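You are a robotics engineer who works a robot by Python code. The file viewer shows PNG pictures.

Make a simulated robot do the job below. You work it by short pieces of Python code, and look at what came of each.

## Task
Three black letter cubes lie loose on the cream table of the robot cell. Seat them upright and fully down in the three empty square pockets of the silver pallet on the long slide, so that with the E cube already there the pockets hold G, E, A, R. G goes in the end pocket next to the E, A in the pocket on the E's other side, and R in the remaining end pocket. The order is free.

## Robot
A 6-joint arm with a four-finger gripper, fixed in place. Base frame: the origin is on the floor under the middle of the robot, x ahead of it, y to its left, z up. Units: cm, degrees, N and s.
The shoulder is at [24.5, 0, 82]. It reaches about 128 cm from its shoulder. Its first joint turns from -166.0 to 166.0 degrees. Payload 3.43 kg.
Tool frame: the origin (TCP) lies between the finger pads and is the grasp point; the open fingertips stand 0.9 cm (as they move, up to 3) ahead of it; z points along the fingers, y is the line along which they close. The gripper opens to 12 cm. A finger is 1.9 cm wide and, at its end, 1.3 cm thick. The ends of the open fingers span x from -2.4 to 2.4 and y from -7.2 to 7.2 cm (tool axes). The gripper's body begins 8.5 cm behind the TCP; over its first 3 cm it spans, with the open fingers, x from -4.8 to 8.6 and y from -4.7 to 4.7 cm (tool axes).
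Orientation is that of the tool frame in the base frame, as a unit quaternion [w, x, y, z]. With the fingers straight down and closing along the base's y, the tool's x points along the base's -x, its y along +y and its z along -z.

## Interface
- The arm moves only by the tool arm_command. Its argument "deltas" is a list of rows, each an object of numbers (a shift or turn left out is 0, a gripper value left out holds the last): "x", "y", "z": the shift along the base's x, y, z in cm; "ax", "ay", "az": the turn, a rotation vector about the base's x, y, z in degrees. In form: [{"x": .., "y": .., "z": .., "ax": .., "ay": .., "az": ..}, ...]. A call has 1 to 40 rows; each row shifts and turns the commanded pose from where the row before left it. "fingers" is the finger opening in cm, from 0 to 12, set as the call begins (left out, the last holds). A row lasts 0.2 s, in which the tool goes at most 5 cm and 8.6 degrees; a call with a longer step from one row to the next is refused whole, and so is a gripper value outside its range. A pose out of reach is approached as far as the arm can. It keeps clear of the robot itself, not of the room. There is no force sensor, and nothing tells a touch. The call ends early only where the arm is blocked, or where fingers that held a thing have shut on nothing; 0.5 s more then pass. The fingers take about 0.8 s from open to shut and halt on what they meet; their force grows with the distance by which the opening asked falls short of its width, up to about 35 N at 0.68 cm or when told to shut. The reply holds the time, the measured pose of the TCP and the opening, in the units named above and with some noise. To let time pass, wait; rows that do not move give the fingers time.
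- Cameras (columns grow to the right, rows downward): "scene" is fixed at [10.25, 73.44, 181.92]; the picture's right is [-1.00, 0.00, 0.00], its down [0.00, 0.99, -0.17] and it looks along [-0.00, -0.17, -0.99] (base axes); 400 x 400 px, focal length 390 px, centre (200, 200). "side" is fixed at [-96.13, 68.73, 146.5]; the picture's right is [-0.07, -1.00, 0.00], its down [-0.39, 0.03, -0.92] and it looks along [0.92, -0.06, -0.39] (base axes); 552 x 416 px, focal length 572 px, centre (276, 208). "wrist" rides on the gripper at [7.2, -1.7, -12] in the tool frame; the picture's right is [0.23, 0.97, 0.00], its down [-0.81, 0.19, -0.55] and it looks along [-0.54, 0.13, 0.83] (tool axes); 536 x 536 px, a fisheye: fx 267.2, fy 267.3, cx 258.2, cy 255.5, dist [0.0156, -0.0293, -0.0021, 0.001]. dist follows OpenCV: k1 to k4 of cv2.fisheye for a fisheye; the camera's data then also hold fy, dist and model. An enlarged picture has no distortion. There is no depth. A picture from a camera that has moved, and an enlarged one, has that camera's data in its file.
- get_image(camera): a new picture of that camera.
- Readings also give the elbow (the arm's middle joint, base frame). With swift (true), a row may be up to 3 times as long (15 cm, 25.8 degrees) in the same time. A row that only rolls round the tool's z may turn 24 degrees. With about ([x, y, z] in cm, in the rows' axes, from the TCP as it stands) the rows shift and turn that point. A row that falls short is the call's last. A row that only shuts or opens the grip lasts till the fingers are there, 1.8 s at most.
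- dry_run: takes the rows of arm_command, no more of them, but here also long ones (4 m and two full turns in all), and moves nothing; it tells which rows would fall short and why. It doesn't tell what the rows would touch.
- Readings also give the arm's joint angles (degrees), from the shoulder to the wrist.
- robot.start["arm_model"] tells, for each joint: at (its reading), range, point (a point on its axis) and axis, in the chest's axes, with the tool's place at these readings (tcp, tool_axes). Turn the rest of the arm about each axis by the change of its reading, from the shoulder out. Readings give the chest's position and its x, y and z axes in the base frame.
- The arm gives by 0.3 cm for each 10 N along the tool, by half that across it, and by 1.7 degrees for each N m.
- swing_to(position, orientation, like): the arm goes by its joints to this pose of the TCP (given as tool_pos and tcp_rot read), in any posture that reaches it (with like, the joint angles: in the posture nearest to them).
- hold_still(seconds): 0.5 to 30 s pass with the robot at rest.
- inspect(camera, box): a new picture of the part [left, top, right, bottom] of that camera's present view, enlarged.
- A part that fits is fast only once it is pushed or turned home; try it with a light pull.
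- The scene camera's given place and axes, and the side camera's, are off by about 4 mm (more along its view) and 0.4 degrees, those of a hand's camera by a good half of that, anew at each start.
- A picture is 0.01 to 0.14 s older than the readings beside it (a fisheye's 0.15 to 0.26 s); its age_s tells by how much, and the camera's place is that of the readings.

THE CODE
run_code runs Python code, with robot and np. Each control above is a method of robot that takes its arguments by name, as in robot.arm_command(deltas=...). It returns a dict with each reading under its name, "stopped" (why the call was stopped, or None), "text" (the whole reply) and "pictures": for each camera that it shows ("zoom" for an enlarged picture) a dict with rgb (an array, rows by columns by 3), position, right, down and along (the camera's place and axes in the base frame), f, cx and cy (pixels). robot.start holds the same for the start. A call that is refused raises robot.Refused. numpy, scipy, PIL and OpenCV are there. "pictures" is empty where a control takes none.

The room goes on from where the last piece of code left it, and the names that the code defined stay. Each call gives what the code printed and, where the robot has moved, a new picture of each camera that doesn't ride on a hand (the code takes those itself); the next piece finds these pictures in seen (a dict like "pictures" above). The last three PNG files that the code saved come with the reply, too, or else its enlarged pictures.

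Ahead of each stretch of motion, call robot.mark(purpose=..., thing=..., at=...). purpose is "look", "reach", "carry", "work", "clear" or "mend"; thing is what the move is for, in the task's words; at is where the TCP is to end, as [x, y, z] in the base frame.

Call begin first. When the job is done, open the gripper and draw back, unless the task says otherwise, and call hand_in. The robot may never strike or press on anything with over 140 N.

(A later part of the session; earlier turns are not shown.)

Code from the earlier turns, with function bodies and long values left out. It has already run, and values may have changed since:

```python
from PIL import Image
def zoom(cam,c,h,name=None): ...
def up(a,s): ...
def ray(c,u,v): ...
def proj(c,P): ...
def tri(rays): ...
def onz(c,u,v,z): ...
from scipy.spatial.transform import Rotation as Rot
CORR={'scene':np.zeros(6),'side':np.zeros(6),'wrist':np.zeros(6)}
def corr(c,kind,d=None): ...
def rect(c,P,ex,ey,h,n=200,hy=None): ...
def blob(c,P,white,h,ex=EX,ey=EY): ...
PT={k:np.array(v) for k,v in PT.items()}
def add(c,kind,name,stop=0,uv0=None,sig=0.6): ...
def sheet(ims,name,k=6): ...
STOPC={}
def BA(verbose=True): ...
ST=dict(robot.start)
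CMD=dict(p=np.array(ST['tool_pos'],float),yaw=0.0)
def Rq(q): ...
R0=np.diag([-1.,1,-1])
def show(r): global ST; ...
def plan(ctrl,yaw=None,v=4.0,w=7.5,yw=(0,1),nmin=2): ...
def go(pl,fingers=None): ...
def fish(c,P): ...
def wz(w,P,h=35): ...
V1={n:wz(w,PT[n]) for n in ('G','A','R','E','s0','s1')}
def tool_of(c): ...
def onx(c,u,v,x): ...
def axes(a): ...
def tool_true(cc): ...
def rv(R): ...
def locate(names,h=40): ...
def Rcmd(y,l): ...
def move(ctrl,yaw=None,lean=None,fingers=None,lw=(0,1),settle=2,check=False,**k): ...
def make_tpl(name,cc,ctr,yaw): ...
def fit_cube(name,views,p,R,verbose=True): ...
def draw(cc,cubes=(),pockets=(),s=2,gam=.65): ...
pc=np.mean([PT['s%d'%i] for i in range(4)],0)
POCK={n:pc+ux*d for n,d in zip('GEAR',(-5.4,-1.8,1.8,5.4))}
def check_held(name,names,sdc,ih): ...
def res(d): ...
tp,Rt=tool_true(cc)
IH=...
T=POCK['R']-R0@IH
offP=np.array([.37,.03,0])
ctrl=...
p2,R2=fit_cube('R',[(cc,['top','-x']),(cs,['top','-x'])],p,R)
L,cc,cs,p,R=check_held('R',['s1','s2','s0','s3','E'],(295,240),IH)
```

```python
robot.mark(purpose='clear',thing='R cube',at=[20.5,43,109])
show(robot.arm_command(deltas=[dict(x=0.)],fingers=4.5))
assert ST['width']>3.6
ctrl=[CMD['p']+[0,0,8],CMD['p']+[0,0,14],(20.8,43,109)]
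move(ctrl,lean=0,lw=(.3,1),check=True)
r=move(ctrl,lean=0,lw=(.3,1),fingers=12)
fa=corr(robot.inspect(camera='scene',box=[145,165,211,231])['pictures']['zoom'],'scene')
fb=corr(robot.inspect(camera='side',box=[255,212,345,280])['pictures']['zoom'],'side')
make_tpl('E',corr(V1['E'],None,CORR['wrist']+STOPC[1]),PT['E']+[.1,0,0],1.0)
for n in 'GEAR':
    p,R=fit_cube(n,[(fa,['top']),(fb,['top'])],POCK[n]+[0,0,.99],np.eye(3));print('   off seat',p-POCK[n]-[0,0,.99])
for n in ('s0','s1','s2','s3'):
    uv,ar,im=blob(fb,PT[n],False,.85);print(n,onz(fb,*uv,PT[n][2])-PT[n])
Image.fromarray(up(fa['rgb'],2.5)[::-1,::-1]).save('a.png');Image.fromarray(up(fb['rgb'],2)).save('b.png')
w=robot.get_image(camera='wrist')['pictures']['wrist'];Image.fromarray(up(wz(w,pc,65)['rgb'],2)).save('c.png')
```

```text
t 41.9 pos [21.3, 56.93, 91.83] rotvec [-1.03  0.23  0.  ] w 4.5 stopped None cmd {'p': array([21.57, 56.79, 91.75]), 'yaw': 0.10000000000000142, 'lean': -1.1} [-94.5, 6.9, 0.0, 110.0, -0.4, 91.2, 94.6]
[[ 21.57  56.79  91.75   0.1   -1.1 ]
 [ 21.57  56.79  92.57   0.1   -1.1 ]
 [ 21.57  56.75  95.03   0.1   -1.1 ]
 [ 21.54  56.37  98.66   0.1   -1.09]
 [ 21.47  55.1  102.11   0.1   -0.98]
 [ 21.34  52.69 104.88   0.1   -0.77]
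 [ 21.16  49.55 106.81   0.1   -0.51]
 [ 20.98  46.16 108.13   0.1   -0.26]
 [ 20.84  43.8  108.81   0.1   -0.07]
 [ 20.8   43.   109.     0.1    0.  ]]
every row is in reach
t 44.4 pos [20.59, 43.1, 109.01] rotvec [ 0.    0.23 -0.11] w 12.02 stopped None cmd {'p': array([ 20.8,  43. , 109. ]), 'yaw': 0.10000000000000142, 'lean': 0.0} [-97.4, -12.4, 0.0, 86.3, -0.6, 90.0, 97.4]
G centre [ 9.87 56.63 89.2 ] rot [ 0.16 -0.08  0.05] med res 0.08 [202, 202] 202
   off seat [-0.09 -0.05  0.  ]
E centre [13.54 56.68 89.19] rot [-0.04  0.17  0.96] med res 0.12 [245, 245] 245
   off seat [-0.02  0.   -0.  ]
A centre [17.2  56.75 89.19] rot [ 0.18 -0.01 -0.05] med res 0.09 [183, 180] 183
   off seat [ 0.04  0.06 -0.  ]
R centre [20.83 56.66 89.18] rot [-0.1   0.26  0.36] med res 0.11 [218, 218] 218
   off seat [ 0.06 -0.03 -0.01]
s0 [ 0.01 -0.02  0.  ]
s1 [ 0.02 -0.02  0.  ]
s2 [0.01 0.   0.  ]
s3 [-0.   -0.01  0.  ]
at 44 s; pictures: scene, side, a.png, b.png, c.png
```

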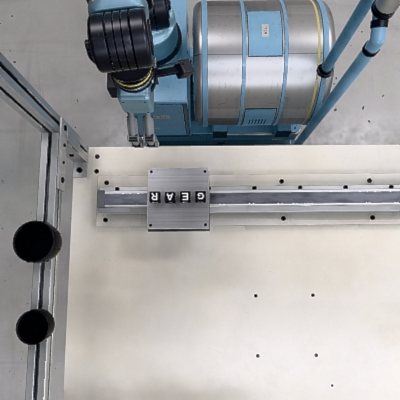

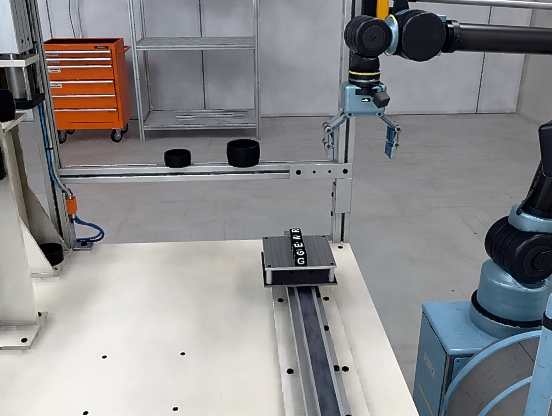

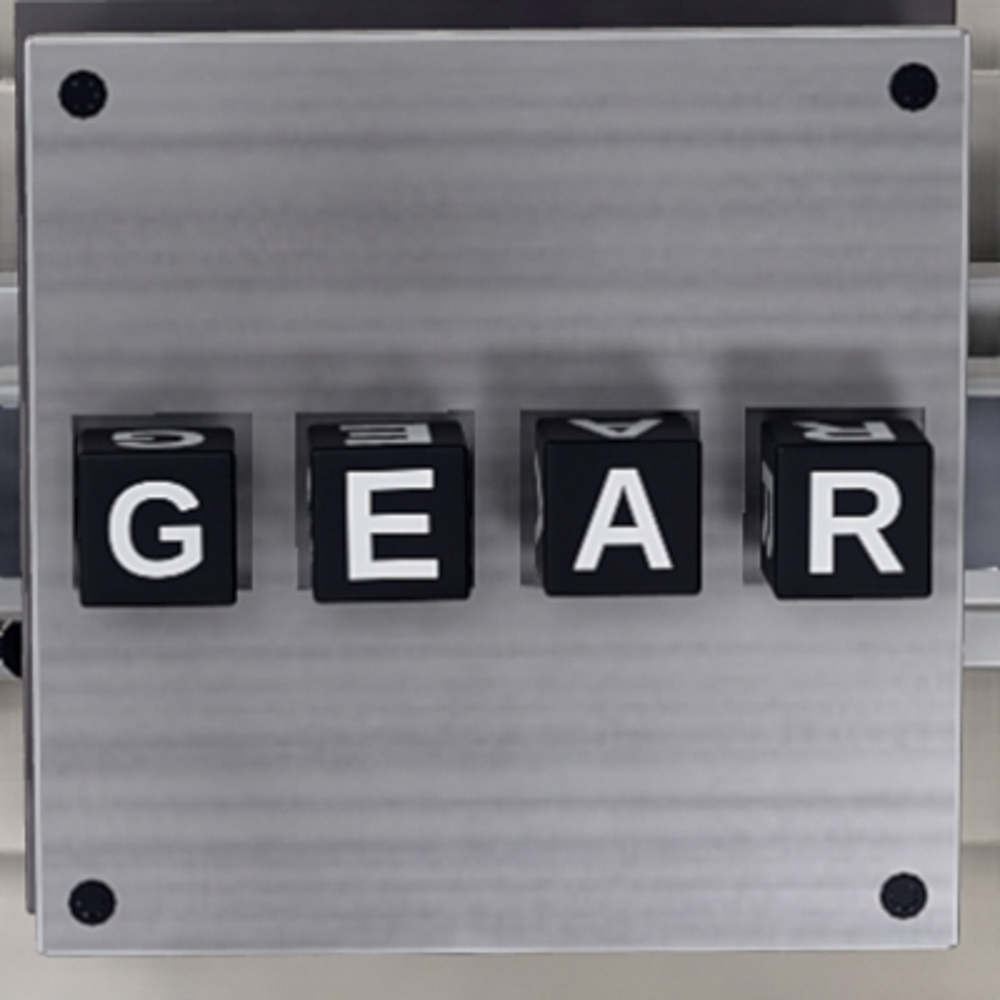

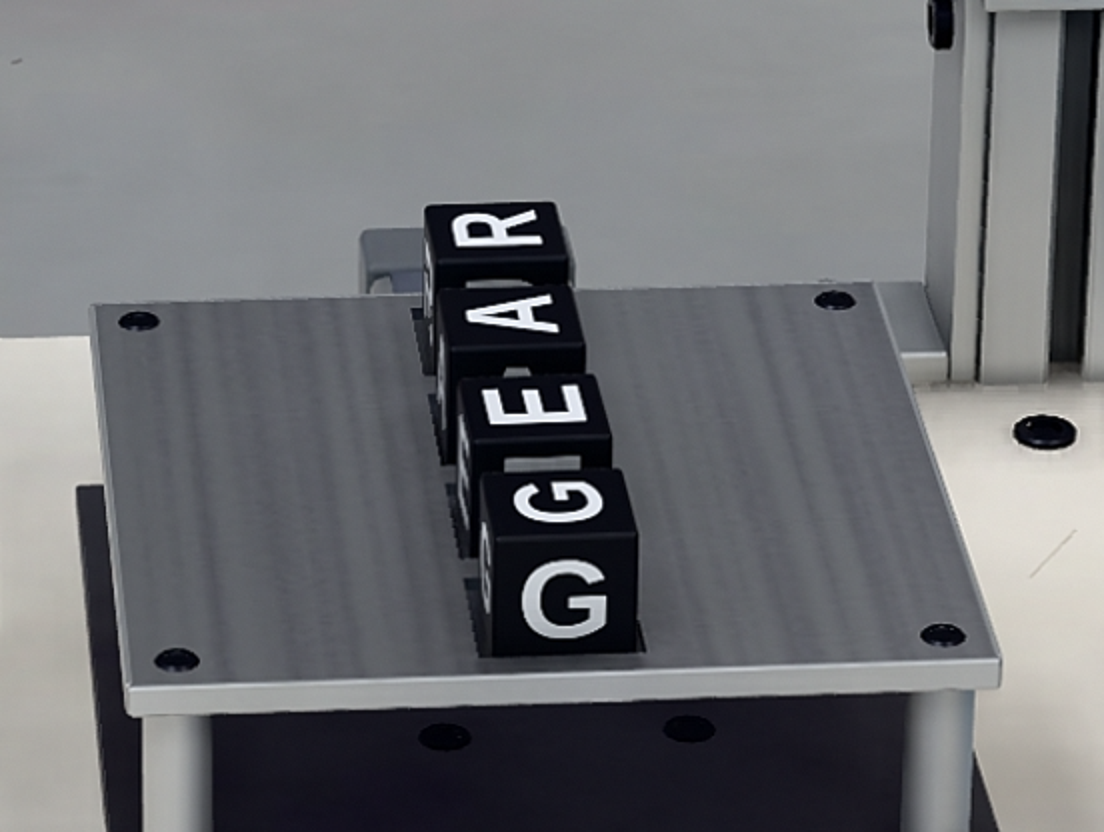

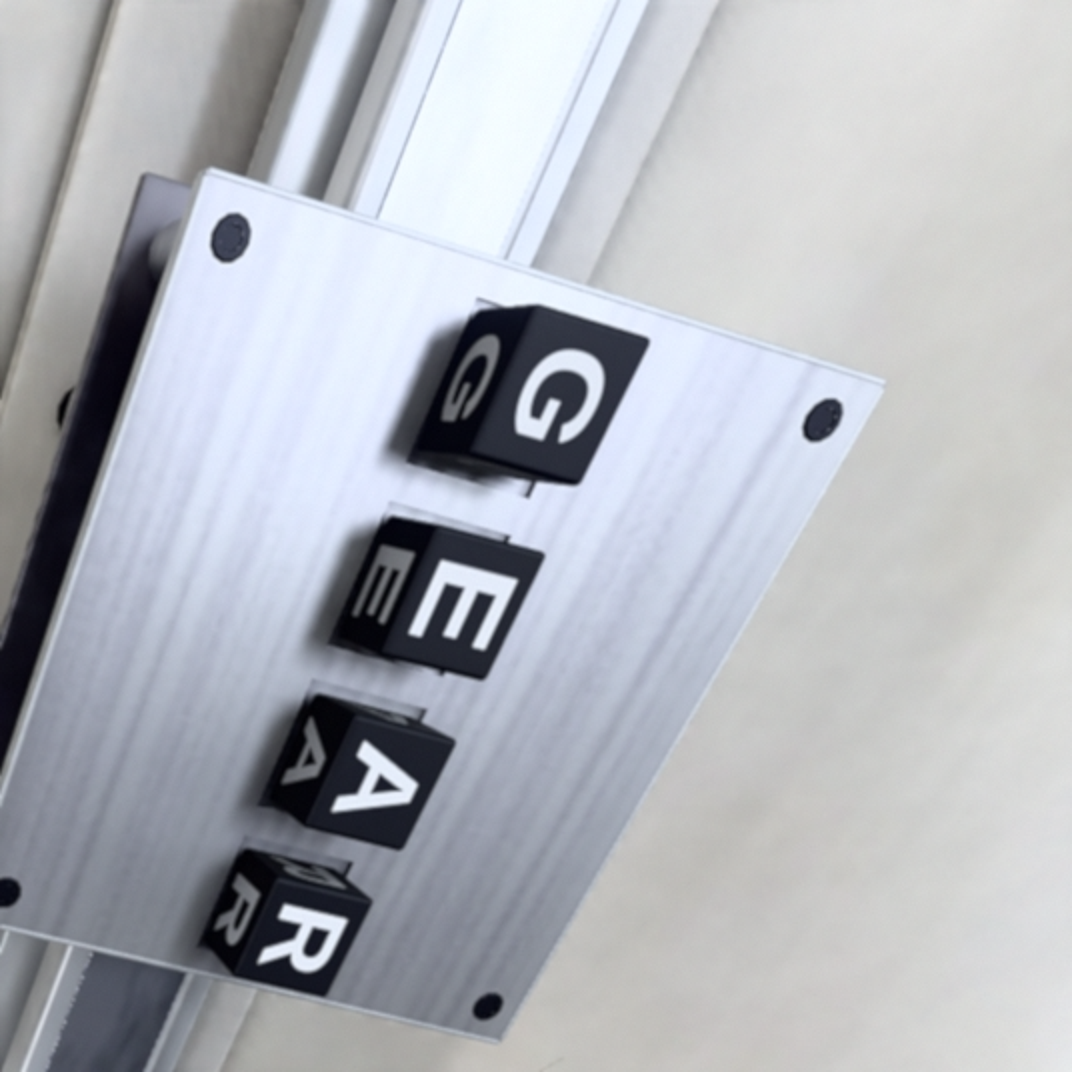

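Request:
hand_in()

```text
Handed in.
```

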